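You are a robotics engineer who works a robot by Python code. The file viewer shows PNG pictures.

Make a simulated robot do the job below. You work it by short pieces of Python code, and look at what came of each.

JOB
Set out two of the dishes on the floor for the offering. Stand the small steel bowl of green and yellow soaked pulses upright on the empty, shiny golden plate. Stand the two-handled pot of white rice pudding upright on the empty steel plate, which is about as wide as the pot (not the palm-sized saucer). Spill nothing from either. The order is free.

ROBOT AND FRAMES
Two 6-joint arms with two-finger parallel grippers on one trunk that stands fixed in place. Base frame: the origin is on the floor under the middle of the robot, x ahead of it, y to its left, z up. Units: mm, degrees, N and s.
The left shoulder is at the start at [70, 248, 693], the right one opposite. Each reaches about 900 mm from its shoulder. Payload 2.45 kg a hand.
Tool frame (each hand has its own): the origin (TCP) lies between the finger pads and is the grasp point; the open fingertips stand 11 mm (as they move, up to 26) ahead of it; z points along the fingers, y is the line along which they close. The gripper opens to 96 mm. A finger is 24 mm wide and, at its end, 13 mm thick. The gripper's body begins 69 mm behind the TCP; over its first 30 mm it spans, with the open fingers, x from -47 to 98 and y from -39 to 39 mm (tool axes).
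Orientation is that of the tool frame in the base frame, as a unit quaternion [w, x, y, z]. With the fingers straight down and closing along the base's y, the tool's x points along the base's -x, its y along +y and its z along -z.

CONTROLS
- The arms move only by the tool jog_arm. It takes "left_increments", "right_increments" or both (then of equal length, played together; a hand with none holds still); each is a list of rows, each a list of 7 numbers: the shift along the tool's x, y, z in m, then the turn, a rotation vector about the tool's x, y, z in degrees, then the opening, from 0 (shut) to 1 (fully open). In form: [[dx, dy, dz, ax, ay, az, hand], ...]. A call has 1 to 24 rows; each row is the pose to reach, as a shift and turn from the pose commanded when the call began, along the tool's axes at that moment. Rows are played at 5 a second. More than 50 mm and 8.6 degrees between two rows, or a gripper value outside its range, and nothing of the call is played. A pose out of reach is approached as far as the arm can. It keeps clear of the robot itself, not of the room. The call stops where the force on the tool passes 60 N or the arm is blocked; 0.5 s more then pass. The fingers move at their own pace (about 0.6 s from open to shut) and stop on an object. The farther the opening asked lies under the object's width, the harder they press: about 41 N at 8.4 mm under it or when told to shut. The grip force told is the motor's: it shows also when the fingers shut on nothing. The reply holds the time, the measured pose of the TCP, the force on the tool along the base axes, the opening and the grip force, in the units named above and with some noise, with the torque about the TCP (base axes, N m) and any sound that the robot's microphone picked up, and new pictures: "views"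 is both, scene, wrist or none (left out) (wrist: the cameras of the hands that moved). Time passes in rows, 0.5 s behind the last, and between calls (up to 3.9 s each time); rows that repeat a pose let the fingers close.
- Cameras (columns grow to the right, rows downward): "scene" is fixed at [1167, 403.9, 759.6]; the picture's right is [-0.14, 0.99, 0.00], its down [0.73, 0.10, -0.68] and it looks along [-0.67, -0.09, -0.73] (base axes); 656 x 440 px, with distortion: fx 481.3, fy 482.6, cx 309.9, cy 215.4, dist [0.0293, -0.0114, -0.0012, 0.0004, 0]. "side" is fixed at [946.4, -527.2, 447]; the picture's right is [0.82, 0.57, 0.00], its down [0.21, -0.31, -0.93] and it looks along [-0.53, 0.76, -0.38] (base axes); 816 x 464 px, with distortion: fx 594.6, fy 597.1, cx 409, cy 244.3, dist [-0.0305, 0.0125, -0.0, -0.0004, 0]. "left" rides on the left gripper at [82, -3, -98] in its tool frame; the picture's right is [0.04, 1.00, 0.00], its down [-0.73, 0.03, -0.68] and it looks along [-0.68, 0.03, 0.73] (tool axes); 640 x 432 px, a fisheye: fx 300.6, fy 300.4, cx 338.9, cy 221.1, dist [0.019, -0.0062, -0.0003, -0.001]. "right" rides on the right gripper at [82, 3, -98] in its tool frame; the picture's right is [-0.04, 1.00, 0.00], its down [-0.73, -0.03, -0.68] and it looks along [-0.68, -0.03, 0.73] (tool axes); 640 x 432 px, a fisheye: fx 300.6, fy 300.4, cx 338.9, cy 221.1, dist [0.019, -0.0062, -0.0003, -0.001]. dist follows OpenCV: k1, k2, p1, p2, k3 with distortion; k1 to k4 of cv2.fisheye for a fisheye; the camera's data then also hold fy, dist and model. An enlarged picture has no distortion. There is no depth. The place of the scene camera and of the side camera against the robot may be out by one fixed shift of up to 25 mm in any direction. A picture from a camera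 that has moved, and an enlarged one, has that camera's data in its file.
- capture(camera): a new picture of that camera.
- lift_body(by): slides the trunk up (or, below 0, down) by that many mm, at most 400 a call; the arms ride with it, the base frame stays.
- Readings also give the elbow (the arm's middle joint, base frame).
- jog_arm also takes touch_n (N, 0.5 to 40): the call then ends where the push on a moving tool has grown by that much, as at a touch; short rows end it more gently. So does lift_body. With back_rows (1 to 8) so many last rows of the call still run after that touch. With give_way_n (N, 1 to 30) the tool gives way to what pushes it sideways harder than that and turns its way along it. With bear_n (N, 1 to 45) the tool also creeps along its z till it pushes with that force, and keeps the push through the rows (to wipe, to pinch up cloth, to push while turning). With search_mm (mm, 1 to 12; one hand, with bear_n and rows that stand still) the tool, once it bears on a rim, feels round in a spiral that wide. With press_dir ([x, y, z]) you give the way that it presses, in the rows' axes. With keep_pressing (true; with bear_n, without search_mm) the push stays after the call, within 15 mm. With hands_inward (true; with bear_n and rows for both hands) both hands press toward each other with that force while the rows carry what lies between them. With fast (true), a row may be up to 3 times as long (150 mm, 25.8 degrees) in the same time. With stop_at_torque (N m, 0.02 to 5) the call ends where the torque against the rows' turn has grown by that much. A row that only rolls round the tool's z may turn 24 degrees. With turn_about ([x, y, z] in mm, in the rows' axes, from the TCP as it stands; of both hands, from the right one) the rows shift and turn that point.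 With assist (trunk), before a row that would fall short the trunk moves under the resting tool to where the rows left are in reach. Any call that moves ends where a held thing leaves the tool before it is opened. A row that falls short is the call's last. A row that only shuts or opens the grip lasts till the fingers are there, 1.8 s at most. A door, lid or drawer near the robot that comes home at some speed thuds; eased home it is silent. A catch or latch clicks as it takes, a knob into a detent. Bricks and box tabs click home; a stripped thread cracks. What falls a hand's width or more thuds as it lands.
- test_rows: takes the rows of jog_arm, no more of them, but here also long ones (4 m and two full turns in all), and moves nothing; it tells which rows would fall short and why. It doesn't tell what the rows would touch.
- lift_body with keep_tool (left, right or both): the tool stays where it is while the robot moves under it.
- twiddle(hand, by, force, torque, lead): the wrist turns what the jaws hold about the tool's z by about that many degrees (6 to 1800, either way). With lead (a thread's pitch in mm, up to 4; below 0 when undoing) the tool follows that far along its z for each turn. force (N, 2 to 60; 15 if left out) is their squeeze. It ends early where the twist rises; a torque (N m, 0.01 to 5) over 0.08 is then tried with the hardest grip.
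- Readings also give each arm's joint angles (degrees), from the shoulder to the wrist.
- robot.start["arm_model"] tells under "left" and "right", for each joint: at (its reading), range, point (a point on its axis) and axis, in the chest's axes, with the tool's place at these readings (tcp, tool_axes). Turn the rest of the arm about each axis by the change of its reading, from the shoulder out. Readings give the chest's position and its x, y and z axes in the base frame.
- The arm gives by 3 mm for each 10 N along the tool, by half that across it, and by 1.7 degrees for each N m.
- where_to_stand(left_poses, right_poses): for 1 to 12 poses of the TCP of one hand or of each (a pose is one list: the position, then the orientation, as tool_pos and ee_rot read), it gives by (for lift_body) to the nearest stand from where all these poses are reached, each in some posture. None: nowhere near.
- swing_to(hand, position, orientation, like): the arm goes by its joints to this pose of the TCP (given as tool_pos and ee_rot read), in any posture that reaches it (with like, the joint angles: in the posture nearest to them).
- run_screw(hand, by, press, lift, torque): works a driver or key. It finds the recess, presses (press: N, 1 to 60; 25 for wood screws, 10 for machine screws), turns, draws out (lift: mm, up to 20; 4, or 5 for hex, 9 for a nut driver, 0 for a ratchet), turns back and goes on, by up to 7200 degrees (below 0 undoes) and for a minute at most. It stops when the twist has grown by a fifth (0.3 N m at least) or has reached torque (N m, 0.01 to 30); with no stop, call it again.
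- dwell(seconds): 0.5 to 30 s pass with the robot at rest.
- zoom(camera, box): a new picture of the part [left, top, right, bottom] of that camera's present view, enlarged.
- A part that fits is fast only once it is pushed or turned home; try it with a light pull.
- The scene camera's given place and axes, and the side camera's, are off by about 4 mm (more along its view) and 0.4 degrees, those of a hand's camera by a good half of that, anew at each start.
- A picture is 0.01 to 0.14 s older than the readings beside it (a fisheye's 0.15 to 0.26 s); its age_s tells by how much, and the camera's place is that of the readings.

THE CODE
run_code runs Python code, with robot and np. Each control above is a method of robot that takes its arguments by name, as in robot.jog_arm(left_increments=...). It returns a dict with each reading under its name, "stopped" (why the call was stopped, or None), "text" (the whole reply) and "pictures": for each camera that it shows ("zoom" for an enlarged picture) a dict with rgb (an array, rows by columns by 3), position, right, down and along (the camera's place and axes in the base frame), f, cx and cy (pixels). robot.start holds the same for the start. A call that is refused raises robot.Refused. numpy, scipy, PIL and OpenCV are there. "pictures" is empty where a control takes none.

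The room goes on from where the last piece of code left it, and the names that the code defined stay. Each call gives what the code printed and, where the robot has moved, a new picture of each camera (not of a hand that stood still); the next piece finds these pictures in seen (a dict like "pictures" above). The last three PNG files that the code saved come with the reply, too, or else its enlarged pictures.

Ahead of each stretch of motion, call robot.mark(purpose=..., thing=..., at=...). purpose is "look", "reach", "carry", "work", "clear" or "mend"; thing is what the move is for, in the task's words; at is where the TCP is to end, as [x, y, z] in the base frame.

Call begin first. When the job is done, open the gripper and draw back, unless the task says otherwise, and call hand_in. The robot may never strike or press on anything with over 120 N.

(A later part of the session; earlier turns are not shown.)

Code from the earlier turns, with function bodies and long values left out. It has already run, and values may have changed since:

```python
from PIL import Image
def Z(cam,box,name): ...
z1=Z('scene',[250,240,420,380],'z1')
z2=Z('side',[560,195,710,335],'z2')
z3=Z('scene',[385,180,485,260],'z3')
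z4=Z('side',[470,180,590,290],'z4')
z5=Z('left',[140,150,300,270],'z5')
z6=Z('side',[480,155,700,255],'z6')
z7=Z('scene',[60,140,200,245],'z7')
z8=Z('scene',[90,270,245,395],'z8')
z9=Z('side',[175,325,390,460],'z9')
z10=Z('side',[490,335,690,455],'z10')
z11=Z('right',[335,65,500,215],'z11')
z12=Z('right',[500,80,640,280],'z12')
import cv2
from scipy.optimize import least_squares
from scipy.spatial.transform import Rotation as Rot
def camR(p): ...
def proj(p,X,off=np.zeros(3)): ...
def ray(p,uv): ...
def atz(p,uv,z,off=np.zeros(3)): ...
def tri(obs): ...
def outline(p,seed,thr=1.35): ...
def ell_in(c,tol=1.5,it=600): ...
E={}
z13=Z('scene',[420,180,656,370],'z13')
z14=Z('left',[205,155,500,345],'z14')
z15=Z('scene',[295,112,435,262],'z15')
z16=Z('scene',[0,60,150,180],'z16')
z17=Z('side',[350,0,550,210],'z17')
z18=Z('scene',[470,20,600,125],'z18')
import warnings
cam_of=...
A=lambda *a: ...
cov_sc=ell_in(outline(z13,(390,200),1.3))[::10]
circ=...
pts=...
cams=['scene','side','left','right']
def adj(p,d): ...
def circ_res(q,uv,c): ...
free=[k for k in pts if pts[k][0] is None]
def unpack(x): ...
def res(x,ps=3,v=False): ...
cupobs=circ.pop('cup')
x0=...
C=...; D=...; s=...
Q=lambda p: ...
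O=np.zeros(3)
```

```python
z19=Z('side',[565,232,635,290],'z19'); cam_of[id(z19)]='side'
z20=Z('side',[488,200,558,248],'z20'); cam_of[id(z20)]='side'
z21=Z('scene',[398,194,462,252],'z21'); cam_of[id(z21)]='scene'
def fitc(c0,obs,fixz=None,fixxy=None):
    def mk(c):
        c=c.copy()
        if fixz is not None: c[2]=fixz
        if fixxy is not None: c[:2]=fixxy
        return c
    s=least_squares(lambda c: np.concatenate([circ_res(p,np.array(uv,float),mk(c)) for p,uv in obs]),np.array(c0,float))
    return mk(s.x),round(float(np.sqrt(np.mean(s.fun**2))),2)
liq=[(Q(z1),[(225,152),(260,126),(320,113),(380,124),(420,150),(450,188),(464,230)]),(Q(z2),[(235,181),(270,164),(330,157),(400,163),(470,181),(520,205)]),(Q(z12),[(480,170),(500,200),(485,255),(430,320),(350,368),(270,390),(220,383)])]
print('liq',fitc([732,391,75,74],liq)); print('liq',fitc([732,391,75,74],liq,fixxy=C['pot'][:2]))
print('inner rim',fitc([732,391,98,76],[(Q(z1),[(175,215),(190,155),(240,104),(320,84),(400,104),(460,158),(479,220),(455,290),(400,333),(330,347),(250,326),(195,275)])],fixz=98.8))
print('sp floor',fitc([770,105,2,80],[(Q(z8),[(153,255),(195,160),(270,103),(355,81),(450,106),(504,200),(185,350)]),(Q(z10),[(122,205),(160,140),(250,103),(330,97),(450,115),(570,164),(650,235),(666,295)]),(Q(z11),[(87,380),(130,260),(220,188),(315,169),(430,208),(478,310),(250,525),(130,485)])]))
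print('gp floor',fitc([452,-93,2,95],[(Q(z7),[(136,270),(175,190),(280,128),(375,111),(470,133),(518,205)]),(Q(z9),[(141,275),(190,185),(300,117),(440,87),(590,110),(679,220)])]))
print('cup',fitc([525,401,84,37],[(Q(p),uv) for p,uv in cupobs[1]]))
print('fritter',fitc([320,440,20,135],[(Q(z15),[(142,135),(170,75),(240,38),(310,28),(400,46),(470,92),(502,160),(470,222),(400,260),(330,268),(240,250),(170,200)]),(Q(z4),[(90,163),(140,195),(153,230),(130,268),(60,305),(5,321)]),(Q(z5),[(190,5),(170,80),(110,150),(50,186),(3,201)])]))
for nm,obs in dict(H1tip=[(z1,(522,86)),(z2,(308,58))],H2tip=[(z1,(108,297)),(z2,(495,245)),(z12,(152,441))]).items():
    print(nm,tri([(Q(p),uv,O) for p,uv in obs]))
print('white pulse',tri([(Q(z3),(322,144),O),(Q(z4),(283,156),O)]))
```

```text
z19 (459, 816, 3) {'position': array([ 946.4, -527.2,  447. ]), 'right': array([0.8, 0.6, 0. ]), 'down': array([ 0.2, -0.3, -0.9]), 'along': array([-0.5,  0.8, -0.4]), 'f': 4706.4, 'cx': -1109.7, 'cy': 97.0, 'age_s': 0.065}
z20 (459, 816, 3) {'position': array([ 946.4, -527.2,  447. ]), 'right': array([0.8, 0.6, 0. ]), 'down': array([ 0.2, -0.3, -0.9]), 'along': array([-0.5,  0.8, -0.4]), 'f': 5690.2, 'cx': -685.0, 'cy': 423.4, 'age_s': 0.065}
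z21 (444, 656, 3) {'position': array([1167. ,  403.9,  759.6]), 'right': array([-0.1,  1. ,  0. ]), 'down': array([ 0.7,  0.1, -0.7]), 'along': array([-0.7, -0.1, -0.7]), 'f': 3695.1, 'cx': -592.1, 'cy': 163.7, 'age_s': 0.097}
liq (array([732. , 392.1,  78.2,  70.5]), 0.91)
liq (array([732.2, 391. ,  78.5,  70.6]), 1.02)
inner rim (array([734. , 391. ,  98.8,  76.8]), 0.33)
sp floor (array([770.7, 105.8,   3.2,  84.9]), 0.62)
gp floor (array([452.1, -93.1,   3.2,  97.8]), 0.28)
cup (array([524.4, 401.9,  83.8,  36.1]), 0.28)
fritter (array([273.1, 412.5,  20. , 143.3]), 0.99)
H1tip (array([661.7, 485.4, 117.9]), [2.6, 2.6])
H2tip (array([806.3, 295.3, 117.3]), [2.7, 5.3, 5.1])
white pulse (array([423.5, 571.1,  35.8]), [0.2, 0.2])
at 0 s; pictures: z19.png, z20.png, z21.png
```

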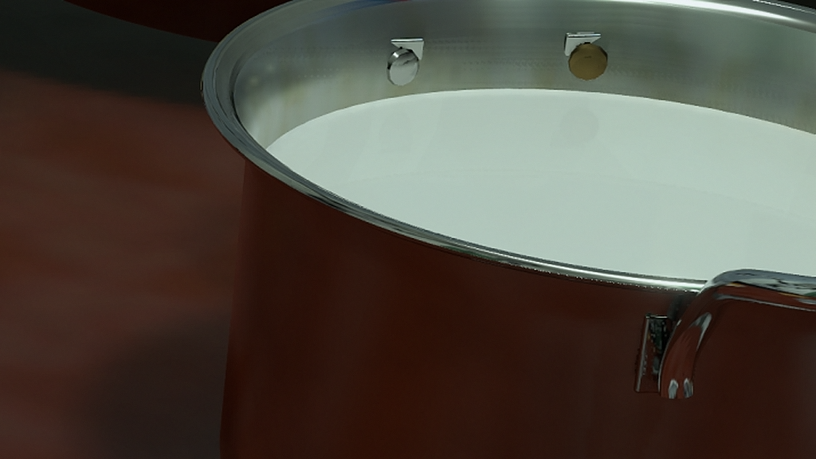

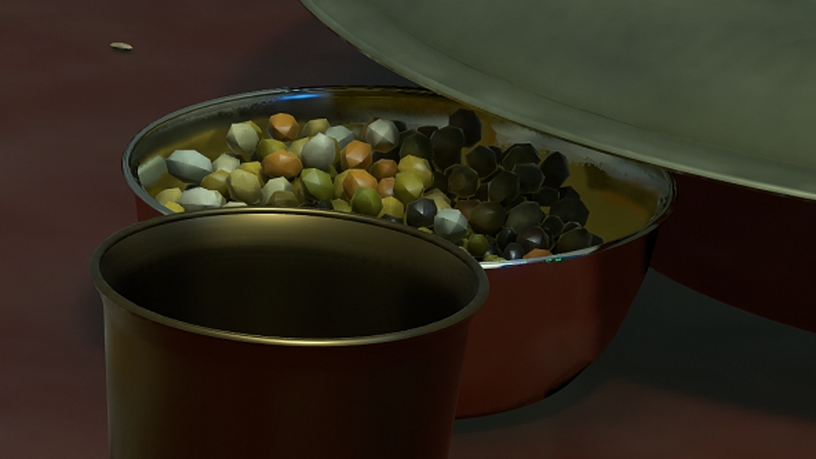

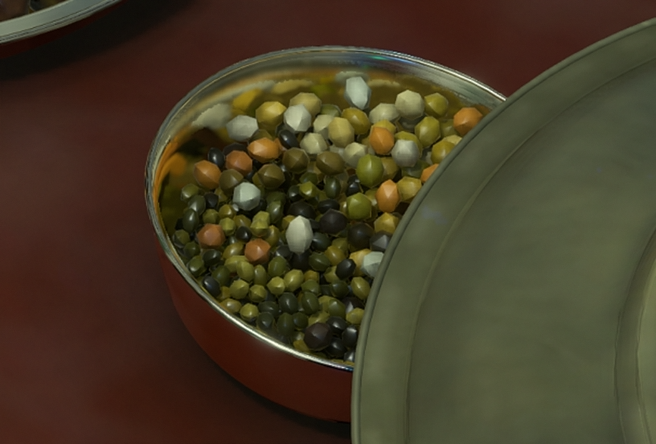

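```python
z22=Z('scene',[358,252,412,302],'z22'); cam_of[id(z22)]='scene'
z23=Z('scene',[254,304,308,352],'z23'); cam_of[id(z23)]='scene'
z24=Z('side',[618,248,694,292],'z24'); cam_of[id(z24)]='side'
```

```text
z22 (444, 656, 3) {'position': array([1167. ,  403.9,  759.6]), 'right': array([-0.1,  1. ,  0. ]), 'down': array([ 0.7,  0.1, -0.7]), 'along': array([-0.7, -0.1, -0.7]), 'f': 4284.8, 'cx': -340.0, 'cy': -324.8, 'age_s': 0.097}
z23 (444, 656, 3) {'position': array([1167. ,  403.9,  759.6]), 'right': array([-0.1,  1. ,  0. ]), 'down': array([ 0.7,  0.1, -0.7]), 'along': array([-0.7, -0.1, -0.7]), 'f': 4474.7, 'cx': 596.6, 'cy': -821.5, 'age_s': 0.097}
z24 (459, 816, 3) {'position': array([ 946.4, -527.2,  447. ]), 'right': array([0.8, 0.6, 0. ]), 'down': array([ 0.2, -0.3, -0.9]), 'along': array([-0.5,  0.8, -0.4]), 'f': 6192.2, 'cx': -2179.6, 'cy': -38.8, 'age_s': 0.065}
at 0 s; pictures: z22.png, z23.png, z24.png
```

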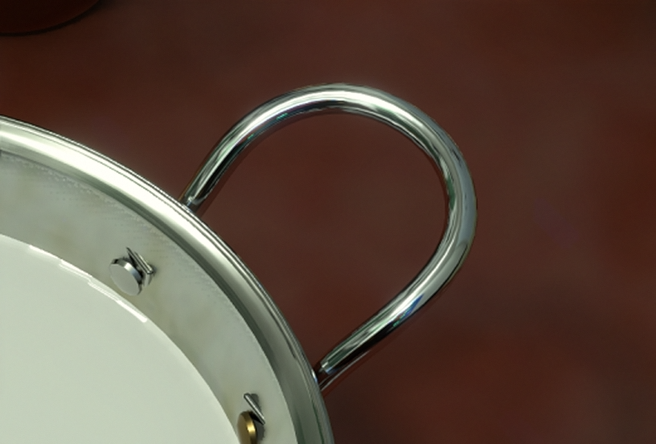

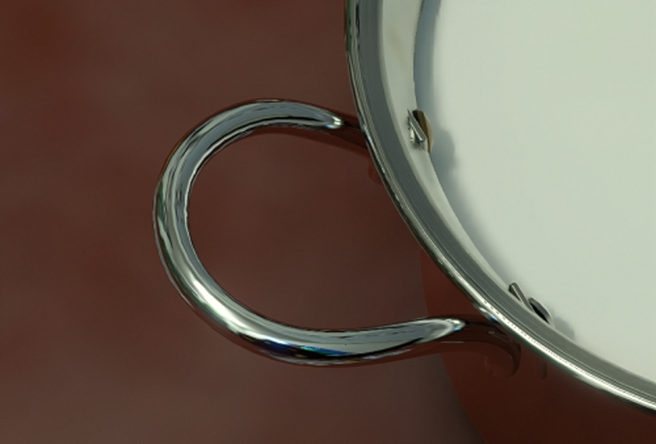

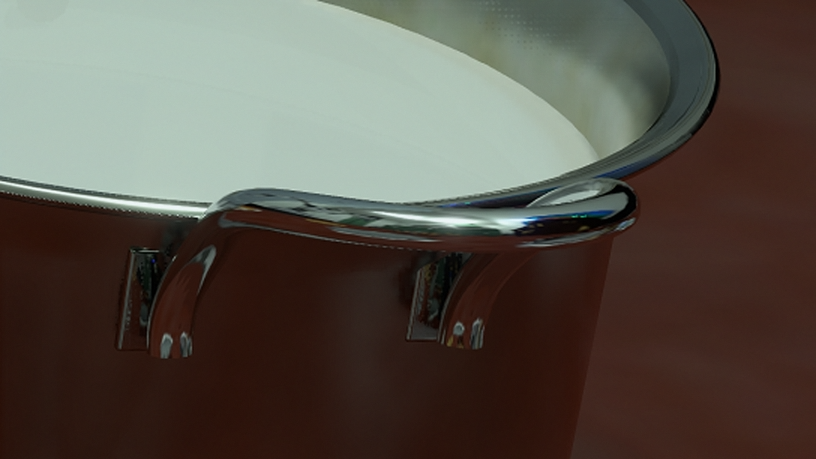

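```python
z25=Z('side',[572,204,646,248],'z25'); cam_of[id(z25)]='side'
z26=Z('right',[542,168,592,222],'z26'); cam_of[id(z26)]='right'
z27=Z('left',[120,300,200,365],'z27'); cam_of[id(z27)]='left'
AM=robot.start['arm_model']
def fk(h,q,full=False):
    m=AM[h]; R=np.eye(3); t=np.zeros(3); J=[]
    for i in range(7):
        a=np.array(m['axis'][i]); p=np.array(m['point'][i]); J.append(R@p+t)
        if np.linalg.norm(a)<0.5: continue
        Ri=Rot.from_rotvec(a/np.linalg.norm(a)*np.radians(q[i]-m['at'][i])).as_matrix()
        t=t+R@(p-Ri@p); R=R@Ri
    out=(R@np.array(m['tcp'])+t, R@np.array(m['tool_axes']).T)
    return out+(np.array(J),) if full else out
S=robot.start
for h in ('left','right'):
    p,R,J=fk(h,S[h+'_joint angles'],True); Ca=np.array(S['chest axes']).T
    print(h,Ca@p+S['chest position'],S[h+'_tool_pos'],np.linalg.norm(J[3]-J[1]),np.linalg.norm(J[5]-J[3]),np.linalg.norm(p-J[5]))
    for e in (2,10,20,30,40,50):
        q=list(S[h+'_joint angles']); q[3]=e; J=fk(h,q,True)[2]; print(e,round(np.linalg.norm(J[5]-J[1]),1),end='; ')
    print()
```

```text
z25 (459, 816, 3) {'position': array([ 946.4, -527.2,  447. ]), 'right': array([0.8, 0.6, 0. ]), 'down': array([ 0.2, -0.3, -0.9]), 'along': array([-0.5,  0.8, -0.4]), 'f': 6192.2, 'cx': -1683.7, 'cy': 420.2, 'age_s': 0.065}
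z26 (640, 640, 3) {'position': array([563.5,  -4.2, 396.2]), 'right': array([ 0.,  1., -0.]), 'down': array([ 0.7, -0. ,  0.7]), 'along': array([ 0.7, -0. , -0.7]), 'f': 1973.1, 'cx': -1565.8, 'cy': 547.3, 'age_s': 0.242}
z27 (640, 640, 3) {'position': array([211.5, 716.7, 317.3]), 'right': array([-0.,  1., -0.]), 'down': array([0.7, 0. , 0.7]), 'along': array([ 0.7,  0. , -0.7]), 'f': 1368.2, 'cx': 1334.8, 'cy': -316.8, 'age_s': 0.259}
left [290.8 718.5 222.5] [290.9, 718.6, 217.8] 377.0734676425803 312.77306469707406 206.6059050520708
2 688.0; 10 689.8; 20 687.4; 30 679.8; 40 667.1; 50 649.4; 
right [644.9  -8.6 301.1] [645.0, -7.0, 297.5] 377.054107523045 312.80163247083027 206.6053484393696
2 688.0; 10 689.9; 20 687.5; 30 679.9; 40 667.2; 50 649.5;
at 0 s; pictures: z25.png, z26.png, z27.png
```

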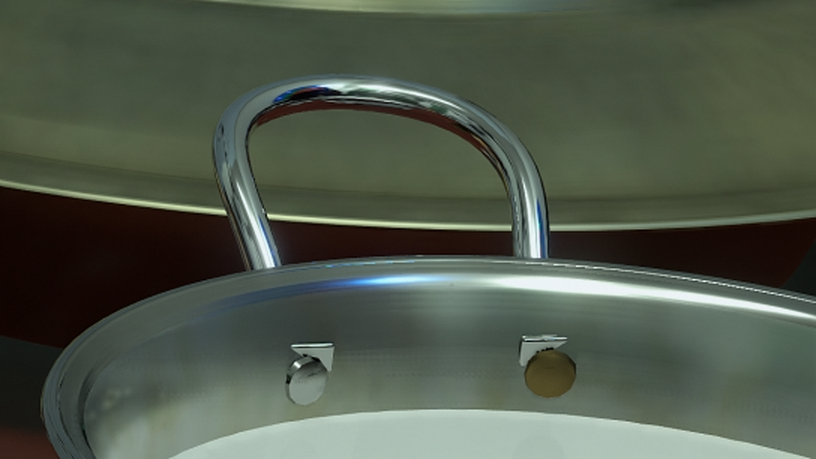

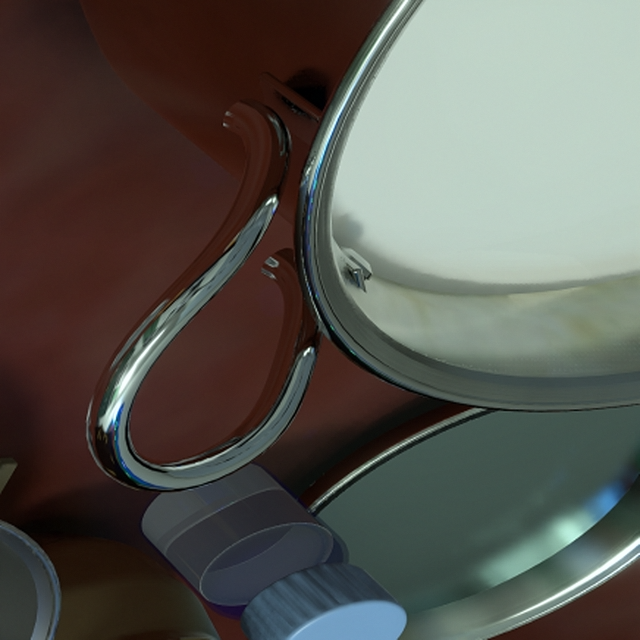

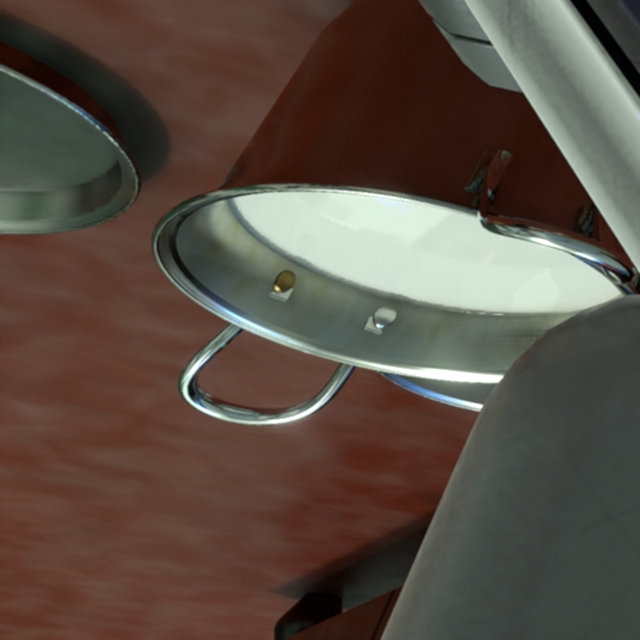

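```python
from scipy.interpolate import CubicSpline
hobs=[(1,z22,[(193,202),(220,160),(255,125),(295,103),(335,97),(380,105),(425,135),(453,175),(461,215),(450,255),(420,292),(370,333),(325,370)]),
(1,z25,[(263,260),(245,210),(230,155),(243,115),(290,95),(350,92),(420,103),(480,133),(518,172),(530,215),(531,255)]),
(-1,z23,[(340,126),(300,114),(260,114),(215,131),(182,168),(171,215),(187,268),(225,314),(275,341),(330,347),(390,340),(450,330),(490,335)]),
(-1,z24,[(171,352),(173,305),(197,252),(235,212),(300,213),(380,225),(470,230),(560,226),(618,208),(590,197),(520,232),(477,280),(462,343)]),
(-1,z26,[(232,121),(262,130),(264,185),(235,245),(180,305),(130,365),(108,425),(125,467),(175,477),(235,458),(282,410),(302,350)]),
(-1,z27,[(232,331),(200,359),(187,385),(205,407),(260,417),(310,408),(345,372)])]
def hcurve(cp,n=240):
    # cp: rows (r,t,z) from foot to apex (apex t=0)
    full=np.vstack([cp,(cp[:-1]*[1,-1,1])[::-1]]); s=np.r_[0,np.cumsum(np.linalg.norm(np.diff(full,axis=0),axis=1))]
    return CubicSpline(s,full)(np.linspace(0,s[-1],n))
def hworld(L,c,psi):
    a=np.radians(psi); e=A(np.cos(a),np.sin(a),0); t=A(-np.sin(a),np.cos(a),0)
    return A(c[0],c[1],0)+L[:,:1]*e+L[:,1:2]*t+L[:,2:]*A(0,0,1)
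cp0=A((76,21,75),(78,21,86),(87,22,96),(100,24,104),(114,23,110),(124,13,113),(128,0,114))
def segd(uv,poly):
    a=poly[:-1]; b=poly[1:]-a; d=uv[:,None]-a; t=np.clip((d*b).sum(2)/(b*b).sum(1),0,1)
    return np.linalg.norm(d-t[...,None]*b,axis=2).min(1)
def hres(x):
    cp=x[3:24].reshape(7,3).copy(); cp[-1,1]=0; L=hcurve(cp); r=[(x[:2]-C['pot'][:2])/0.7,(x[3:24]-cp0.ravel())/8]
    for sg,p,uv in hobs:
        q=Q(p); W=hworld(L,x[:2],x[2]+(0 if sg>0 else 180)); sc=((W[120]-q['position'])@q['along'])/q['f']
        r.append(segd(A(*uv),proj(q,W))*sc/0.5)
    return np.concatenate(r)
s=least_squares(hres,np.r_[C['pot'][:2],127,cp0.ravel()]); print(s.cost,len(s.fun),s.x[:3]); HCP=s.x[3:24].reshape(7,3); HCP[-1,1]=0; print(HCP)
POT=s.x[:2].copy(); PSI=s.x[2]
# silhouette -> profile (closest approach of ray to the axis)
def prof(q,uv,c):
    out=[]
    for d in ray(q,uv):
        o=q['position']; t=-((o[:2]-c)@d[:2])/(d[:2]@d[:2]); X=o+t*d; out.append((np.linalg.norm(X[:2]-c),X[2]))
    return np.array(out)
print(prof(Q(z19),[(244,170),(232,300),(220,450)],POT)); print(prof(Q(z24),[(608,260),(590,360),(572,450)],POT))
print('pot bottom',fitc([732,391,3,70],[(Q(z2),[(235,358),(280,388),(340,407),(400,413),(460,406),(500,385)]),(Q(z1),[(225,375),(270,404),(330,414),(380,403),(420,375)])],fixxy=POT))
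# bowl overlay
def ring(c,r,z,n=120):
    a=np.linspace(0,2*np.pi,n); return np.c_[c[0]+r*np.cos(a),c[1]+r*np.sin(a),np.full(n,z)]
def draw(im,q,X,col=(0,255,0)):
    cv2.polylines(im,[np.round(proj(q,X)*16).astype(np.int32)],False,col,1,cv2.LINE_AA,4)
def bright(p,g=0.6): return (255*(p['rgb']/255.)**g).astype(np.uint8).copy()
for nm,p in (('a',z20),('b',z21)):
    im=bright(p)
    for r,z,col in [(58.8,43.3,(0,255,0)),(55,30,(255,255,0)),(51,16,(0,255,255)),(44,5,(255,0,255)),(36,0,(255,255,255))]: draw(im,Q(p),ring(C['bowl'],r,z),col)
    Image.fromarray(im).save(nm+'.png')
```

```text
18.91534666121402 92 [732.2 391.2 127.9]
[[ 78.5  20.6  74.9]
 [ 76.9  21.6  84.1]
 [ 84.1  22.1  95.4]
 [ 94.5  24.  105.5]
 [114.1  18.3 112.7]
 [119.7  11.4 113.5]
 [122.    0.  114.5]]
[[73.2 79.3]
 [72.7 50.1]
 [71.7 15.7]]
[[73.3 68.8]
 [73.2 52.4]
 [73.  37.4]]
pot bottom (array([732.2, 391.2,   5.1,  68.9]), 0.58)
at 0 s; pictures: a.png, b.png
```

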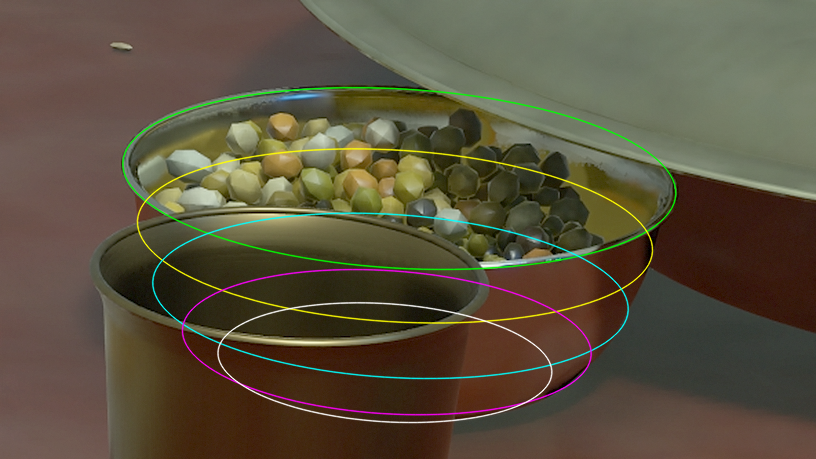

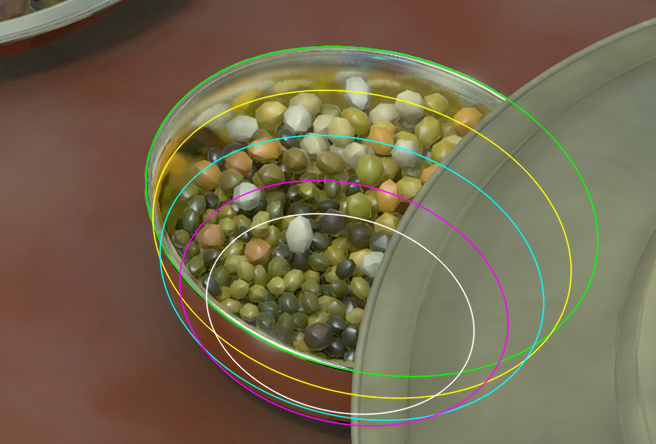

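```python
CA=np.array(S['chest axes']).T
def ik(h,pos,R,q0,cz):
    ch=A(2.4,2.2,cz-4); idx=[0,1,3,4,5,6]; rg=np.array(AM[h]['range'])[idx].copy(); rg[2,0]=11
    def f(x):
        q=np.zeros(7); q[idx]=x; p,Rq=fk(h,q)
        return np.r_[CA@p+ch-pos, Rot.from_matrix(CA@Rq@R.T).as_rotvec()*300]
    s=least_squares(f,np.clip(np.array(q0)[idx],rg[:,0]+.1,rg[:,1]-.1),bounds=(rg[:,0],rg[:,1]),xtol=1e-5,ftol=1e-6)
    q=np.zeros(7); q[idx]=s.x; J=fk(h,q,True)[2]@CA.T+ch
    return q,float(np.linalg.norm(s.fun)),J
Rz=lambda a: Rot.from_euler('z',a,degrees=True).as_matrix()
Rx=lambda a: Rot.from_euler('x',a,degrees=True).as_matrix()
Ry=lambda a: Rot.from_euler('y',a,degrees=True).as_matrix()
R0=np.diag([-1.,1,-1])
def ev(a): return A(np.cos(np.radians(a)),np.sin(np.radians(a)),0)
def toolR(yang,lean_y,lean_x):
    # tool y along azimuth yang; wrist leans toward +tool y by lean_y, toward +tool x (camera side) by lean_x
    return Rz(yang-90)@R0@Rx(lean_y)@Ry(-lean_x)
print(toolR(90,10,0)[:,2]*100,toolR(90,0,30)[:,2]*100)
def quat(R): x,y,z,w=Rot.from_matrix(R).as_quat(); return [w,x,y,z]
def q2R(q): return Rot.from_quat([q[1],q[2],q[3],q[0]]).as_matrix()
def hpose(h,c,psi,al,be,dz=0,back=8):
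    sg=1 if h=='left' else -1
    R=toolR(psi,sg*al,be); g=A(c[0],c[1],113.8+dz)+sg*120*ev(psi)
    return g-back*R[:,2],R
SP=A(770.2,105.6); GP=A(452.3,-93.2); BW=C['bowl'][:2].copy()
for (al,be) in ((-8,32),(-8,38)):
  print('left',al,be); q=[110,20,0,50,0,-30,0]
  for c,psi,dz in [(POT,PSI,0),((728,380),100,0),((718,355),82,0),((700,320),75,0),((680,285),75,0),((680,285),75,35),(SP,80,35),(SP,80,3)]:
    p,R=hpose('left',c,psi,al,be,dz); q,e,J=ik('left',p,R,q,517); print(c,psi,p,q,round(e,1),round(np.linalg.norm(J[5]-J[1])))
for (al,be) in ((10,28),(10,35)):
  print('right',al,be); q=[110,-20,0,50,0,-30,0]
  for c,psi,dz in [(POT,PSI,0),((700,320),75,0),((680,285),75,0),((680,285),75,35),(SP,80,35),(SP,80,3)]:
    p,R=hpose('right',c,psi,al,be,dz); q,e,J=ik('right',p,R,q,517); print(c,psi,p,q,round(e,1),round(np.linalg.norm(J[5]-J[1])))
sc=adj(S['pictures']['scene'],D['scene']); si=adj(S['pictures']['side'],D['side'])
print('cabinet',atz(sc,[(411,92),(465,125),(656,240)],0))
print('estop',tri([(sc,(257,34),O),(si,(259,131),O)]))
print('base slot',tri([(sc,(147,67),O),(si,(190,197),O)]),tri([(sc,(210,73),O),(si,(268,176),O)]))
print('base bottom',atz(sc,[(130,116),(165,137),(225,141),(275,128),(310,103)],25))
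```

```text
[  0.  -17.4 -98.5] [ 50.    0.  -86.6]
left -8 32
[732.2 391.2] 127.86346189506449 [655.7 482.6 120.5] [ 102.7   18.     0.    76.8 -100.2  -20.9  112.5] 0.0 578
(728, 380) 100 [703.2 496.5 120.5] [  99.6   22.9    0.    66.8 -104.8   -3.2   87.9] 0.0 609
(718, 355) 82 [730.4 473.5 120.5] [  96.7   22.6    0.    59.1 -127.6    9.4   96.6] 0.0 629
(700, 320) 75 [726.7 436.1 120.5] [  98.3   20.8    0.    63.4 -111.4   10.5   75.8] 0.0 618
(680, 285) 75 [706.7 401.1 120.5] [101.5  18.5   0.   73.1 -69.3   8.5  34.8] 0.0 590
(680, 285) 75 [706.7 401.1 155.5] [106.7  19.3   0.   76.9 -74.8   6.8  39.2] 0.0 578
[770.2 105.6] 80 [786.7 223.6 155.5] [ 99.   -3.    0.   57.5 -16.6  -9.1   6.4] 0.0 633
[770.2 105.6] 80 [786.7 223.6 123.5] [ 94.3  -2.9   0.   53.1 -18.2  -8.9   7.9] 0.0 643
left -8 38
[732.2 391.2] 127.86346189506449 [655.2 482.2 120. ] [ 102.2   17.5    0.    80.2 -120.9  -25.5  133.5] 0.0 567
(728, 380) 100 [702.5 496.5 120. ] [  99.8   22.9    0.    70.3 -164.    -9.8  147. ] 7.8 599
(718, 355) 82 [729.7 473.6 120. ] [ 96.8  23.8   0.   62.8 -75.8  11.4  43.8] 0.0 620
(700, 320) 75 [726.1 436.3 120. ] [ 98.1  22.1   0.   66.5 -74.   14.5  37.3] 0.0 610
(680, 285) 75 [706.1 401.3 120. ] [101.1  19.9   0.   75.8 -48.1  16.2  12.3] 0.0 581
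(680, 285) 75 [706.1 401.3 155. ] [106.3  20.8   0.   79.8 -48.2  14.3  11. ] 0.0 568
[770.2 105.6] 80 [786.  223.8 155. ] [ 99.8  -2.6   0.   62.8  37.5   2.2 -47.9] 0.0 620
[770.2 105.6] 80 [786.  223.8 123. ] [ 95.1  -2.5   0.   58.5  34.8   2.5 -45.5] 0.0 630
right 10 28
[732.2 391.2] 127.86346189506449 [803.6 293.2 120.8] [ 75.4 -23.    0.   11.   36.  -36.1 -39.6] 181.0 690
(700, 320) 75 [665.  203.9 120.8] [ 73.2 -23.    0.   11.    5.5 -36.3  29.8] 169.1 690
(680, 285) 75 [645.  168.9 120.8] [ 73.1 -23.    0.   11.    1.6 -38.6  33.4] 155.9 690
(680, 285) 75 [645.  168.9 155.8] [ 77.  -23.    0.   11.    3.8 -43.5  32.9] 163.1 690
[770.2 105.6] 80 [745.5 -13.1 155.8] [ 99.  -22.2   0.   54.2 -14.2 -15.9  48.1] 0.0 641
[770.2 105.6] 80 [745.5 -13.1 123.8] [ 93.9 -21.5   0.   49.7 -19.7 -16.   52. ] 0.0 650
right 10 35
[732.2 391.2] 127.86346189506449 [802.9 292.8 120.3] [ 74.2 -23.    0.   11.   42.3 -31.6 -46.4] 169.0 690
(700, 320) 75 [664.2 204.2 120.3] [ 71.5 -23.    0.   11.    0.2 -28.9  31.9] 182.5 690
(680, 285) 75 [644.2 169.2 120.3] [ 71.3 -23.    0.   11.   -4.6 -31.1  36.5] 171.2 690
(680, 285) 75 [644.2 169.2 155.3] [ 75.4 -23.    0.   11.   -1.2 -36.6  35. ] 179.6 690
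[770.2 105.6] 80 [744.6 -12.9 155.3] [ 99.5 -23.    0.   59.  -52.9  -9.1  87.2] 7.2 629
[770.2 105.6] 80 [744.6 -12.9 123.3] [ 94.8 -23.    0.   55.3 -64.  -10.6  97.3] 0.8 638
cabinet [[ -58.1  530.     0. ]
 [  78.   669.4    0. ]
 [ 422.9 1024.7    0. ]]
estop (array([172.6, 155.1, 260.1]), [1.0, 1.0])
base slot (array([277. , -65.7, 221.8]), [1.0, 1.0]) (array([276.1,  72.3, 218.5]), [0.3, 0.3])
base bottom [[ 196.5 -192.4   25. ]
 [ 266.6  -74.5   25. ]
 [ 260.5   75.3   25. ]
 [ 192.   186.6   25. ]
 [  71.5  258.8   25. ]]
at 0 s; pictures: none, as the robot has not moved
```

```python
for (al,be) in ((0,20),(-8,20),(-8,24),(-15,20)):
  print('left',al,be); q=[110,20,0,50,0,-30,0]
  for c,psi,dz in [(POT,PSI,0),((728,380),100,0),((718,355),80,0),((700,320),72,0),((670,268),72,0),(SP,78,35),(SP,78,3),(SP,88,3)]:
    p,R=hpose('left',c,psi,al,be,dz); q,e,J=ik('left',p,R,q,517); print(c,round(psi),p,q,round(e,1),round(np.linalg.norm(J[5]-J[1])))
for (al,be) in ((72,0),(72,10),(72,20),(72,28)):
  print('right',al,be); q=[90,-20,0,50,100,-40,-60]
  for c,psi,dz in [((670,268),72,0),((670,268),80,0),((670,268),80,35),(SP,78,35),(SP,78,3),(SP,88,3)]:
    p,R=hpose('right',c,psi,al,be,dz,5); q,e,J=ik('right',p,R,q,517); print(c,psi,p,q,round(e,1),round(np.linalg.norm(J[5]-J[1])),J[5])
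```

```text
left 0 20
[732.2 391.2] 128 [656.4 484.3 121.3] [103.2  22.2   0.   70.5 -40.  -15.9  52.5] 0.0 598
(728, 380) 100 [704.5 497.7 121.3] [ 96.4  23.7   0.   52.7   5.4 -23.8 -18.6] 0.0 644
(718, 355) 80 [736.1 473.7 121.3] [ 89.5  21.6   0.   36.7  17.7 -36.9 -44.4] 0.0 672
(700, 320) 72 [734.5 435.  121.3] [ 92.1  19.5   0.   42.7  20.1 -34.8 -52.7] 0.0 663
(670, 268) 72 [704.5 383.  121.3] [ 99.9  16.6   0.   62.3  22.9 -22.2 -54.9] 0.0 621
[770.2 105.6] 78 [792.5 223.5 156.3] [ 92.1  -0.9   0.   35.6   6.3 -37.1 -15.5] 0.0 673
[770.2 105.6] 78 [792.5 223.5 124.3] [ 86.1  -0.9   0.   27.9   6.  -38.6 -15.2] 0.0 682
[770.2 105.6] 88 [771.7 225.6 124.3] [ 92.7  -1.9   0.   43.9   0.3 -28.8  -0.3] 0.0 661
left -8 20
[732.2 391.2] 128 [657.  483.4 121.2] [101.6  18.9   0.   67.2 -47.2 -23.9  59.3] 0.0 607
(728, 380) 100 [704.6 496.7 121.2] [ 97.   21.1   0.   54.8 -16.6 -21.2   1.6] 0.0 639
(718, 355) 80 [736.  472.6 121.2] [ 92.9  19.9   0.   45.    5.2 -26.5 -35.7] 0.0 659
(700, 320) 72 [734.2 434.  121.2] [ 95.3  17.7   0.   50.9   9.7 -23.6 -45.5] 0.0 648
(670, 268) 72 [704.2 382.  121.2] [101.4  14.3   0.   67.3   6.5 -12.8 -40.1] 0.0 607
[770.2 105.6] 78 [792.3 222.5 156.2] [ 93.2  -3.4   0.   38.6  -7.7 -33.8  -4.4] 0.0 669
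[770.2 105.6] 78 [792.3 222.5 124.2] [ 87.6  -3.3   0.   31.9  -8.  -34.9  -4.4] 0.0 678
[770.2 105.6] 88 [771.6 224.6 124.2] [ 92.3  -4.4   0.   43.3 -16.4 -30.2  13.9] 0.0 662
left -8 24
[732.2 391.2] 128 [656.6 483.1 121. ] [102.3  18.7   0.   70.9 -63.1 -20.8  75.3] 0.0 597
(728, 380) 100 [704.1 496.6 121. ] [ 98.3  21.8   0.   59.5 -22.2 -14.    6.5] 0.0 628
(718, 355) 80 [735.5 472.7 121. ] [ 94.4  20.8   0.   50.   12.5 -20.  -43.6] 0.0 649
(700, 320) 72 [733.7 434.2 121. ] [ 96.3  18.8   0.   54.8  20.2 -18.4 -56.7] 0.0 639
(670, 268) 72 [703.7 382.2 121. ] [101.9  15.3   0.   70.4  28.7  -7.8 -63. ] 0.0 598
[770.2 105.6] 78 [791.8 222.7 156. ] [ 95.7  -3.2   0.   45.8  -7.8 -25.1  -4.1] 0.0 657
[770.2 105.6] 78 [791.8 222.7 124. ] [ 90.6  -3.1   0.   40.4  -8.3 -25.4  -3.9] 0.0 666
[770.2 105.6] 88 [771.1 224.6 124. ] [ 94.3  -4.5   0.   49.6 -21.6 -22.3  19.2] 0.0 650
left -15 20
[732.2 391.2] 128 [657.5 482.7 121.1] [ 99.6  16.2   0.   63.6 -49.7 -31.2  61.2] 0.0 617
(728, 380) 100 [704.8 495.8 121.1] [ 96.8  18.8   0.   55.7 -36.4 -22.1  20.1] 0.0 637
(718, 355) 80 [735.8 471.7 121.1] [ 94.4  18.1   0.   50.  -12.8 -20.  -19.9] 0.0 649
(700, 320) 72 [733.9 433.1 121.1] [ 96.8  16.    0.   56.1  -8.6 -15.8 -29.3] 0.0 636
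(670, 268) 72 [703.9 381.1 121.1] [101.9  12.1   0.   70.6 -36.2  -7.8   1.9] 0.0 598
[770.2 105.6] 78 [792.1 221.6 156.1] [ 93.3  -5.5   0.   39.9 -21.2 -33.3   6.6] 0.0 667
[770.2 105.6] 78 [792.1 221.6 124.1] [ 87.7  -5.4   0.   33.3 -21.4 -34.2   6.3] 0.0 676
[770.2 105.6] 88 [771.6 223.7 124.1] [ 91.2  -6.6   0.   41.6 -29.  -33.5  24.1] 0.0 665
right 72 0
(670, 268) 72 [631.4 149.4 115.3] [ 82.9 -21.4   0.   55.5 117.2 -54.3 -65.4] 0.0 638 [570.7 -37.5 179.2]
(670, 268) 80 [648.3 145.1 115.3] [ 76.9 -18.2   0.   38.7  98.  -55.6 -50.2] 0.0 669 [614.2 -48.4 179.2]
(670, 268) 80 [648.3 145.1 150.3] [ 84.3 -19.3   0.   48.6 102.2 -57.  -53.3] 0.0 652 [614.2 -48.4 214.2]
[770.2 105.6] 78 [744.3 -16.4 150.3] [ 69.7  -3.3   0.   11.   80.7 -66.5 -27.2] 9.9 690 [ 692.6 -208.   219. ]
[770.2 105.6] 78 [744.3 -16.4 118.3] [ 67.4  -3.4   0.   11.   81.7 -64.9 -29.7] 21.9 690 [ 680.  -207.1  193.8]
[770.2 105.6] 88 [765.8 -19.1 118.3] [ 69.2  -2.9   0.   11.   76.7 -69.7 -29.6] 62.7 690 [ 690.3 -213.2  213.5]
right 72 10
(670, 268) 72 [630.6 149.7 115.3] [ 84.1 -23.    0.   61.6 132.8 -54.6 -77.2] 11.3 623 [544.6 -32.8 172.5]
(670, 268) 80 [647.5 145.4 115.3] [ 81.9 -20.8   0.   52.7 118.1 -52.7 -67.5] 0.0 644 [578.5 -39.  178.2]
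(670, 268) 80 [647.5 145.4 150.3] [ 88.4 -22.    0.   60.2 120.9 -54.6 -68.3] 0.0 626 [578.5 -39.  213.2]
[770.2 105.6] 78 [743.4 -16.2 150.3] [ 80.3  -4.5   0.   37.4  96.8 -58.4 -48.1] 0.0 671 [ 668.1 -198.   213.2]
[770.2 105.6] 78 [743.4 -16.2 118.3] [ 71.3  -4.3   0.   22.7  92.5 -57.7 -41.4] 0.0 686 [ 668.1 -198.   181.2]
[770.2 105.6] 88 [765.  -19.  118.3] [ 67.9  -3.3   0.   11.   82.2 -63.3 -32.5] 36.5 690 [ 683.3 -208.3  200. ]
right 72 20
(670, 268) 72 [629.9 150.2 115.3] [ 82.7 -23.    0.   63.1 143.7 -56.6 -85.6] 36.0 619 [529.4 -35.4 157.3]
(670, 268) 80 [646.7 145.7 115.3] [ 83.4 -23.    0.   59.6 135.5 -53.2 -80.7] 6.4 628 [549.5 -29.2 172.1]
(670, 268) 80 [646.7 145.7 150.3] [ 88.7 -23.    0.   64.7 134.7 -55.4 -78.7] 16.9 615 [557.  -38.3 202.6]
[770.2 105.6] 78 [742.6 -15.8 150.3] [ 85.6  -6.5   0.   52.3 115.  -54.5 -65.3] 0.0 645 [ 635.1 -181.7  210.2]
[770.2 105.6] 78 [742.6 -15.8 118.3] [ 79.5  -6.1   0.   44.2 113.1 -53.4 -63.2] 0.0 660 [ 635.1 -181.7  178.2]
[770.2 105.6] 88 [764.1 -18.7 118.3] [ 66.5  -4.    0.   11.   89.1 -56.7 -36.9] 12.0 690 [ 674.7 -199.6  184.8]
right 72 28
(670, 268) 72 [629.4 150.6 115.2] [ 80.9 -23.    0.   63.  151.6 -58.7 -91.6] 55.9 619 [518.5 -35.2 143.3]
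(670, 268) 80 [646.1 146.1 115.2] [ 82.  -23.    0.   60.4 144.4 -55.  -87.5] 25.8 626 [537.7 -30.5 158.7]
(670, 268) 80 [646.1 146.1 150.2] [ 87.5 -23.    0.   65.9 143.3 -57.1 -85.3] 36.6 611 [545.4 -40.5 189.9]
[770.2 105.6] 78 [742.1 -15.4 150.2] [ 87.6  -8.5   0.   59.7 129.9 -54.  -77. ] 0.0 628 [ 611.1 -164.9  206.5]
[770.2 105.6] 78 [742.1 -15.4 118.2] [ 82.   -8.1   0.   52.7 128.5 -52.7 -76. ] 0.0 644 [ 611.1 -164.9  174.5]
[770.2 105.6] 88 [763.5 -18.4 118.2] [ 72.1  -5.1   0.   26.2 103.3 -52.3 -52.6] 0.0 683 [ 660.5 -188.4  174.5]
at 0 s; pictures: none, as the robot has not moved
```

```python
from scipy.interpolate import PchipInterpolator
from scipy.spatial.transform import Slerp
last=S
CMD={h:(A(*S[h+'_tool_pos']),R0.copy()) for h in ('left','right')}
def meas(h,r=None):
    r=r or last; return A(*r[h+'_tool_pos']),q2R(r[h+'_ee_rot'])
def rows(h,poses):
    p0,Rr=CMD[h]
    return [[*map(float,Rr.T@(p-p0)/1000),*map(float,Rot.from_matrix(Rr.T@R).as_rotvec(degrees=True)),float(np.clip(o/96,0,1))] for p,R,o in poses]
def show(r,hs=('left','right')):
    print('t',r['time'],'stopped',r['stopped'],'chest',r.get('chest position'))
    for h in hs:
        if h+'_tool_pos' not in r: continue
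        p,R=meas(h,r); print(h,p,'err',p-CMD[h][0],'rot',Rot.from_matrix(R@CMD[h][1].T).as_rotvec(degrees=True),'F',r[h+'_force'],'T',r[h+'_torque'],'w',r[h+'_gripper_width'],'g',r[h+'_grasp_force'],'q',r[h+'_joint angles'])
    for l in r['text'].splitlines():
        if not l.startswith(('left_','right_','time','chest','trunk')): print('  |',l)
def go(left=None,right=None,**kw):
    global last
    a={h+'_increments':rows(h,ps) for h,ps in (('left',left),('right',right)) if ps}
    r=robot.jog_arm(**a,**kw); last=r
    for h,ps in (('left',left),('right',right)):
        if ps: CMD[h]=(ps[-1][0].copy(),ps[-1][1].copy()) if not r['stopped'] else meas(h,r)
    show(r,[h for h,ps in (('left',left),('right',right)) if ps]); return r
def ease(n):
    t=np.arange(1,n+1)/n; return (1-np.cos(np.pi*t))/2
def sl(Ra,Rb,s): return Rot.from_rotvec(Rot.from_matrix(Rb@Ra.T).as_rotvec()*s).as_matrix()@Ra
def sm(s,a=0,b=1): u=np.clip((s-a)/(b-a),0,1); return u*u*(3-2*u)
def bez(P,s):
    P=[np.array(p,float) for p in P]; u=np.linspace(0,1,400)[:,None]; L=[p+0*u for p in P]
    while len(L)>1: L=[a*(1-u)+b*u for a,b in zip(L[:-1],L[1:])]
    c=L[0]; d=np.r_[0,np.cumsum(np.linalg.norm(np.diff(c,axis=0),axis=1))]
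    return np.stack([np.interp(np.array(s)*d[-1],d,c[:,i]) for i in range(3)],-1)
def check(h,poses,cz=None,step=3,q=None):
    q=last[h+'_joint angles'] if q is None else q; cz=cz or last['chest position'][2]
    for i,(p,R,o) in enumerate(poses):
        q,e,J=ik(h,p,R,q,cz)
        if i%step==0 or i==len(poses)-1 or e>0.5: print(i,p,q,round(e,1),round(np.linalg.norm(J[5]-J[1])),'elbow',J[3])
    print('max step',max(np.linalg.norm(a[0]-b[0]) for a,b in zip(poses[:-1],poses[1:])).round(1),max(np.degrees(Rot.from_matrix(a[1]@b[1].T).magnitude()) for a,b in zip(poses[:-1],poses[1:])).round(1))
    return q
def bpose(c,az,dz=0,up=0,lean=14):
    R=toolR(az-180,-lean,0); rim=A(c[0],c[1],43+dz)+57*ev(az)
    return rim-(13+up)*R[:,2],R
pb,Rb=bpose(BW,240,up=38)
p0,Ra=CMD['left']; ss=ease(11)
app=[(p,sl(Ra,Rb,sm(s,0,.95)),96+(20-96)*sm(s,0,.8)) for p,s in zip(bez([p0,pb-70*Rb[:,2],pb],ss),ss)]
q=check('left',app)
check('left',[(*bpose(BW,240),0),(*bpose(BW+[-8,-64],240,4),0),(*bpose((440,400),236,110),0),(*bpose((450,150),220,110),0),(*bpose(GP,205,40),0),(*bpose(GP,205,3),0)],step=1,q=q)
print(robot.test_rows(left_increments=rows('left',app))['text'])
```

```text
0 [294.  713.6 216.5] [109.1  75.    0.   75.9 -45.4 -26.3 -32. ] 0.0 581 elbow [171.9 611.4 692.4]
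3 [336. 647. 197.] [103.1  63.8   0.   85.3 -59.5 -14.2 -11.9] 0.0 549 elbow [238.5 585.7 697.3]
6 [400.5 550.5 154.5] [  91.8   41.4    0.    91.2 -153.4  -12.1   86.8] 0.0 527 elbow [352.8 496.9 667.8]
9 [436.7 510.5  98.4] [  81.2   28.8    0.    81.2 -164.   -11.3  105.9] 0.0 564 elbow [390.6 429.5 608.7]
10 [437.6 511.3  92.5] [  80.1   28.3    0.    79.7 -164.   -10.6  106.5] 0.8 569 elbow [390.5 426.7 602.4]
max step 42.4 7.3
0 [442.2 519.3  55.6] [  72.9   25.9    0.    69.3 -164.    -6.1  109.9] 5.3 601 elbow [384.1 412.4 561. ]
1 [434.2 455.3  59.6] [  75.4   20.5    0.    78.9 -163.1  -13.8  113.8] 0.0 572 elbow [402.8 380.2 571.2]
2 [406.4 350.1 165.6] [  92.1   11.5    0.   109.3 -158.6  -29.   114.7] 0.0 451 elbow [439.1 323.4 672.6]
3 [403.9 111.3 165.6] [  91.4  -23.     0.   104.5 -157.3  -21.6  131. ] 37.8 472 elbow [416.6 101.6 667.3]
4 [ 397.8 -118.6   95.6] [ 66.  -23.    0.   58.  -85.1  -1.8  38.9] 170.3 632 elbow [373.4 101.6 520.8]
5 [ 397.8 -118.6   58.6] [ 54.7 -23.    0.   39.5 -43.5 -11.6  -5.8] 152.9 668 elbow [334.4 101.6 464.7]
max step 240.5 16.0
every row is in reach
at 0 s; pictures: scene, side
```

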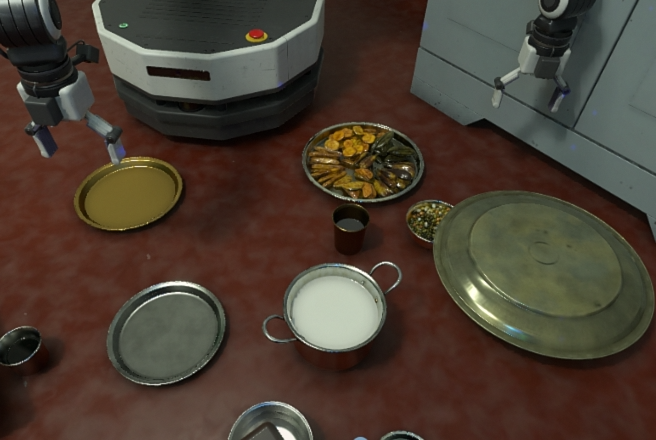

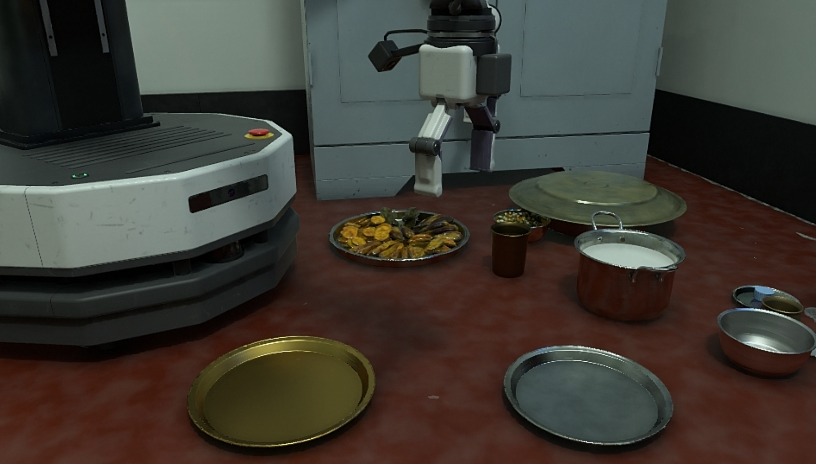

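```python
import time
def rod(a,t):
    K=np.array([[0,-a[2],a[1]],[a[2],0,-a[0]],[-a[1],a[0],0]]); return np.eye(3)+np.sin(t)*K+(1-np.cos(t))*K@K
IDX=[0,1,3,4,5,6]
MM={h:dict(ax=[np.array(AM[h]['axis'][i])/np.linalg.norm(AM[h]['axis'][i]) for i in IDX],pt=[np.array(AM[h]['point'][i]) for i in IDX],at=np.array(AM[h]['at'])[IDX],tcp=np.array(AM[h]['tcp']),T=np.array(AM[h]['tool_axes']).T) for h in AM}
def fkj(h,x):
    m=MM[h]; R=np.eye(3); t=np.zeros(3); P=[];X=[]
    for a,p,d in zip(m['ax'],m['pt'],np.radians(x-m['at'])):
        P.append(R@p+t); X.append(R@a); Ri=rod(a,d); t=t+R@(p-Ri@p); R=R@Ri
    return R@m['tcp']+t,R@m['T'],np.array(P),np.array(X)
def ik2(h,pos,R,x,cz,it=25):
    ch=A(2.4,2.2,cz-4); pos=CA.T@(pos-ch); R=CA.T@R; x=np.array(x,float)
    for k in range(it):
        p,Rq,P,X=fkj(h,x); E=R@Rq.T; w=0.5*np.array([E[2,1]-E[1,2],E[0,2]-E[2,0],E[1,0]-E[0,1]])
        e=np.r_[pos-p,w*300]
        if np.linalg.norm(e)<0.2: break
        J=np.vstack([np.cross(X,p-P).T,X.T*300]); d=np.degrees(np.linalg.solve(J.T@J+25*np.eye(6),J.T@e))
        x+=d*min(1,20/np.abs(d).max()); x[2]=max(x[2],12)
    return x,np.linalg.norm(e),P@CA.T+ch
def trace(h,poses,x,cz):
    out=[];er=[];PP=[]
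    for p in poses:
        x,e,P=ik2(h,p[0],p[1],x,cz); out.append(x.copy()); er.append(e); PP.append(P)
    return np.array(out),np.array(er),np.array(PP)
def bpose(c,az,be,dz=0,up=0,lean=14):
    R=toolR(az-180,-lean,be); rim=A(c[0],c[1],43+dz)+57*ev(az)
    return rim-(13+up)*R[:,2],R
xL=np.array(S['left_joint angles'])[IDX]; t0=time.time(); resu=[]
F180=Rz(180)
for cz in (693,620):
 for az0 in (175,195,215,240):
  for be in (-25,-15,0,15,25):
   for az1 in (90,120,150):
    pb,Rb=bpose(BW,az0,be); ss=np.linspace(0,1,9)[1:]
    fl=F180 if az0<200 else np.eye(3)
    pa=[(p0+(pb-p0)*s,sl(R0,Rb@fl,s)) for s in ss]
    ss=np.linspace(0,1,10); cs=bez([(464,507,4),(440,480,170),(450,100,130),(452,-93,80),(452,-93,3)],ss)
    pc=[bpose(c,az0+(az1-az0)*s,be,c[2]) for c,s in zip(cs,ss)]; pc=[(p,R@fl) for p,R in pc]
    X,er,PP=trace('left',pa+pc,xL,cz)
    if er.max()<1 and X[:,1].min()>-25: print(cz,az0,be,az1,'q2min',X[:,1].min().round(1),'q5',X[:,3].min().round(),X[:,3].max().round(),'|q6| app',np.abs(X[:8,4]).min().round(),'carry',np.abs(X[7:,4]).min().round(),'q7',X[:,5].min().round(),X[:,5].max().round(),'pick',X[7].round(),'end',X[-1].round())
print(time.time()-t0)
```

```text
693 175 15 90 q2min -21.9 q5 -17.0 96.0 |q6| app 25.0 carry 17.0 q7 -72.0 5.0 pick [ 60.  39.  45.  67. -43. -12.] end [ 66. -22.  43.  17. -35.   5.]
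693 175 15 120 q2min -23.8 q5 -17.0 125.0 |q6| app 25.0 carry 15.0 q7 -84.0 -8.0 pick [ 60.  39.  45.  67. -43. -12.] end [ 72. -24.  63.  59. -15.  -8.]
693 195 15 90 q2min -21.9 q5 -18.0 117.0 |q6| app 24.0 carry 20.0 q7 -82.0 5.0 pick [ 65.  38.  59.  86. -34. -14.] end [ 66. -22.  43.  17. -35.   5.]
693 195 15 120 q2min -23.8 q5 -18.0 136.0 |q6| app 24.0 carry 15.0 q7 -86.0 -8.0 pick [ 65.  38.  59.  86. -34. -14.] end [ 72. -24.  63.  59. -15.  -8.]
693 195 25 120 q2min -20.4 q5 -14.0 107.0 |q6| app 26.0 carry 26.0 q7 -60.0 5.0 pick [ 58.  39.  47.  80. -49.  -4.] end [ 68. -20.  54.  44. -30.   5.]
693 195 25 150 q2min -24.0 q5 -14.0 134.0 |q6| app 26.0 carry 20.0 q7 -66.0 -4.0 pick [ 58.  39.  47.  80. -49.  -4.] end [ 71. -24.  70. 111. -20. -32.]
693 215 15 90 q2min -21.9 q5 -32.0 134.0 |q6| app 9.0 carry 20.0 q7 -266.0 -46.0 pick [  69.   36.   68.  110.  -29. -199.] end [  66.  -22.   43.   17.  -35. -175.]
693 215 15 120 q2min -24.0 q5 -32.0 145.0 |q6| app 9.0 carry 15.0 q7 -263.0 -46.0 pick [  69.   36.   68.  110.  -29. -199.] end [  72.  -24.   64.   60.  -15. -188.]
693 215 25 120 q2min -20.4 q5 -28.0 121.0 |q6| app 12.0 carry 26.0 q7 -246.0 -51.0 pick [  64.   38.   61.  101.  -41. -189.] end [  68.  -20.   54.   44.  -30. -175.]
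693 215 25 150 q2min -24.2 q5 -28.0 141.0 |q6| app 12.0 carry 20.0 q7 -246.0 -51.0 pick [  64.   38.   61.  101.  -41. -189.] end [  71.  -24.   70.  111.  -20. -212.]
693 240 15 90 q2min -21.9 q5 -35.0 157.0 |q6| app 5.0 carry 20.0 q7 -263.0 -39.0 pick [  71.   31.   73.  141.  -24. -200.] end [  66.  -22.   43.   17.  -35. -175.]
693 240 15 120 q2min -24.5 q5 -35.0 157.0 |q6| app 5.0 carry 15.0 q7 -255.0 -39.0 pick [  71.   31.   73.  141.  -24. -200.] end [  72.  -24.   64.   60.  -15. -188.]
693 240 25 120 q2min -20.4 q5 -33.0 146.0 |q6| app 8.0 carry 26.0 q7 -246.0 -42.0 pick [  68.   33.   71.  132.  -37. -194.] end [  68.  -20.   54.   44.  -30. -175.]
693 240 25 150 q2min -24.9 q5 -33.0 150.0 |q6| app 8.0 carry 20.0 q7 -240.0 -42.0 pick [  68.   33.   71.  132.  -37. -194.] end [  71.  -24.   70.  111.  -20. -212.]
2.3748810291290283
at 0 s; pictures: none, as the robot has not moved
```

```python
def bpose(c,az,dz=0,up=0,lean=14,be=15):
    R=toolR(az-180,-lean,be)@F180; rim=A(c[0],c[1],43+dz)+57*ev(az)
    return rim-(13+up)*R[:,2],R
def trap(n,a=0.25,b=None):
    b=a if b is None else b
    t=(np.arange(n*20)+.5)/(n*20); v=np.minimum(sm(t,0,max(a,1e-6)),1-sm(t,1-max(b,1e-6),1)); c=np.cumsum(v); return (c/c[-1])[19::20]
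def chk(h,poses,cz=None,x=None,step=3):
    x=np.array(last[h+'_joint angles'])[IDX] if x is None else x
    X,er,PP=trace(h,poses,x,cz or last['chest position'][2])
    for i in range(len(poses)):
        if i%step==0 or i==len(poses)-1 or er[i]>.5: print(i,poses[i][0],X[i].round(),round(er[i],1),round(np.linalg.norm(PP[i,4]-PP[i,1])),'elb',PP[i,2].round(),'wr',PP[i,4].round())
    print('max step',max(np.linalg.norm(a[0]-b[0]) for a,b in zip(poses[:-1],poses[1:])).round(1),max(np.degrees(Rot.from_matrix(a[1]@b[1].T).magnitude()) for a,b in zip(poses[:-1],poses[1:])).round(1),'joint',np.abs(np.diff(X,axis=0)).max(0))
    return X,PP
AZ0=196
pb,Rb=bpose(BW,AZ0,up=36)
ss=trap(17,.22)
app=[(p,sl(R0,Rb,s),96+(19-96)*sm(s,0.1,.9)) for p,s in zip(bez([p0,pb-90*Rb[:,2],pb],ss),ss)]
X,PP=chk('left',app)
t=robot.test_rows(left_increments=rows('left',app))['text']; print(t)
if 'every row' in t:
    robot.mark(purpose='reach',thing='small steel bowl of pulses',at=bpose(BW,AZ0)[0].tolist())
    go(left=app)
```

```text
0 [291.5 717.7 217.5] [109.  76.  75. -45. -27. -33.] 0.1 583 elb [169. 612. 692.] wr [291. 718. 424.]
3 [310.5 687.5 206.6] [104.  70.  76. -27. -24. -28.] 0.0 581 elb [202. 602. 690.] wr [307. 701. 413.]
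6 [337.9 645.5 186.6] [ 97.  63.  77.   3. -22. -26.] 0.0 579 elb [243. 583. 679.] wr [324. 674. 391.]
9 [364.8 607.2 159.6] [ 89.  56.  76.  39. -22. -29.] 0.0 580 elb [280. 559. 656.] wr [335. 646. 360.]
12 [389.3 576.9 122.5] [ 80.  48.  73.  70. -27. -29.] 0.0 590 elb [311. 529. 617.] wr [341. 618. 319.]
15 [402.7 564.9  90. ] [ 73.  43.  68.  86. -31. -21.] 0.2 604 elb [323. 505. 580.] wr [342. 603. 284.]
16 [403.  564.7  88.9] [ 73.  43.  68.  86. -31. -21.] 0.0 604 elb [323. 505. 579.] wr [342. 603. 283.]
max step 18.0 8.0 joint [ 3.3  2.6  1.9 11.9  2.   3.1]
every row is in reach
t 3.9 stopped None chest [2.7, 1.8, 693.5]
left [402.8 565.   91. ] err [-0.2  0.3  2.1] rot [-0.2  0.   0.1] F [0.1, -0.6, 0.8] T [-0.04, 0.04, -0.02] w 19.7 g 0.0 q [73.2, 43.3, 0.0, 68.8, 86.4, -31.2, -21.2]
  | left joints allow a turn about the tool's z of: [150.0, -190.0]
at 4 s; pictures: scene, left, side
```

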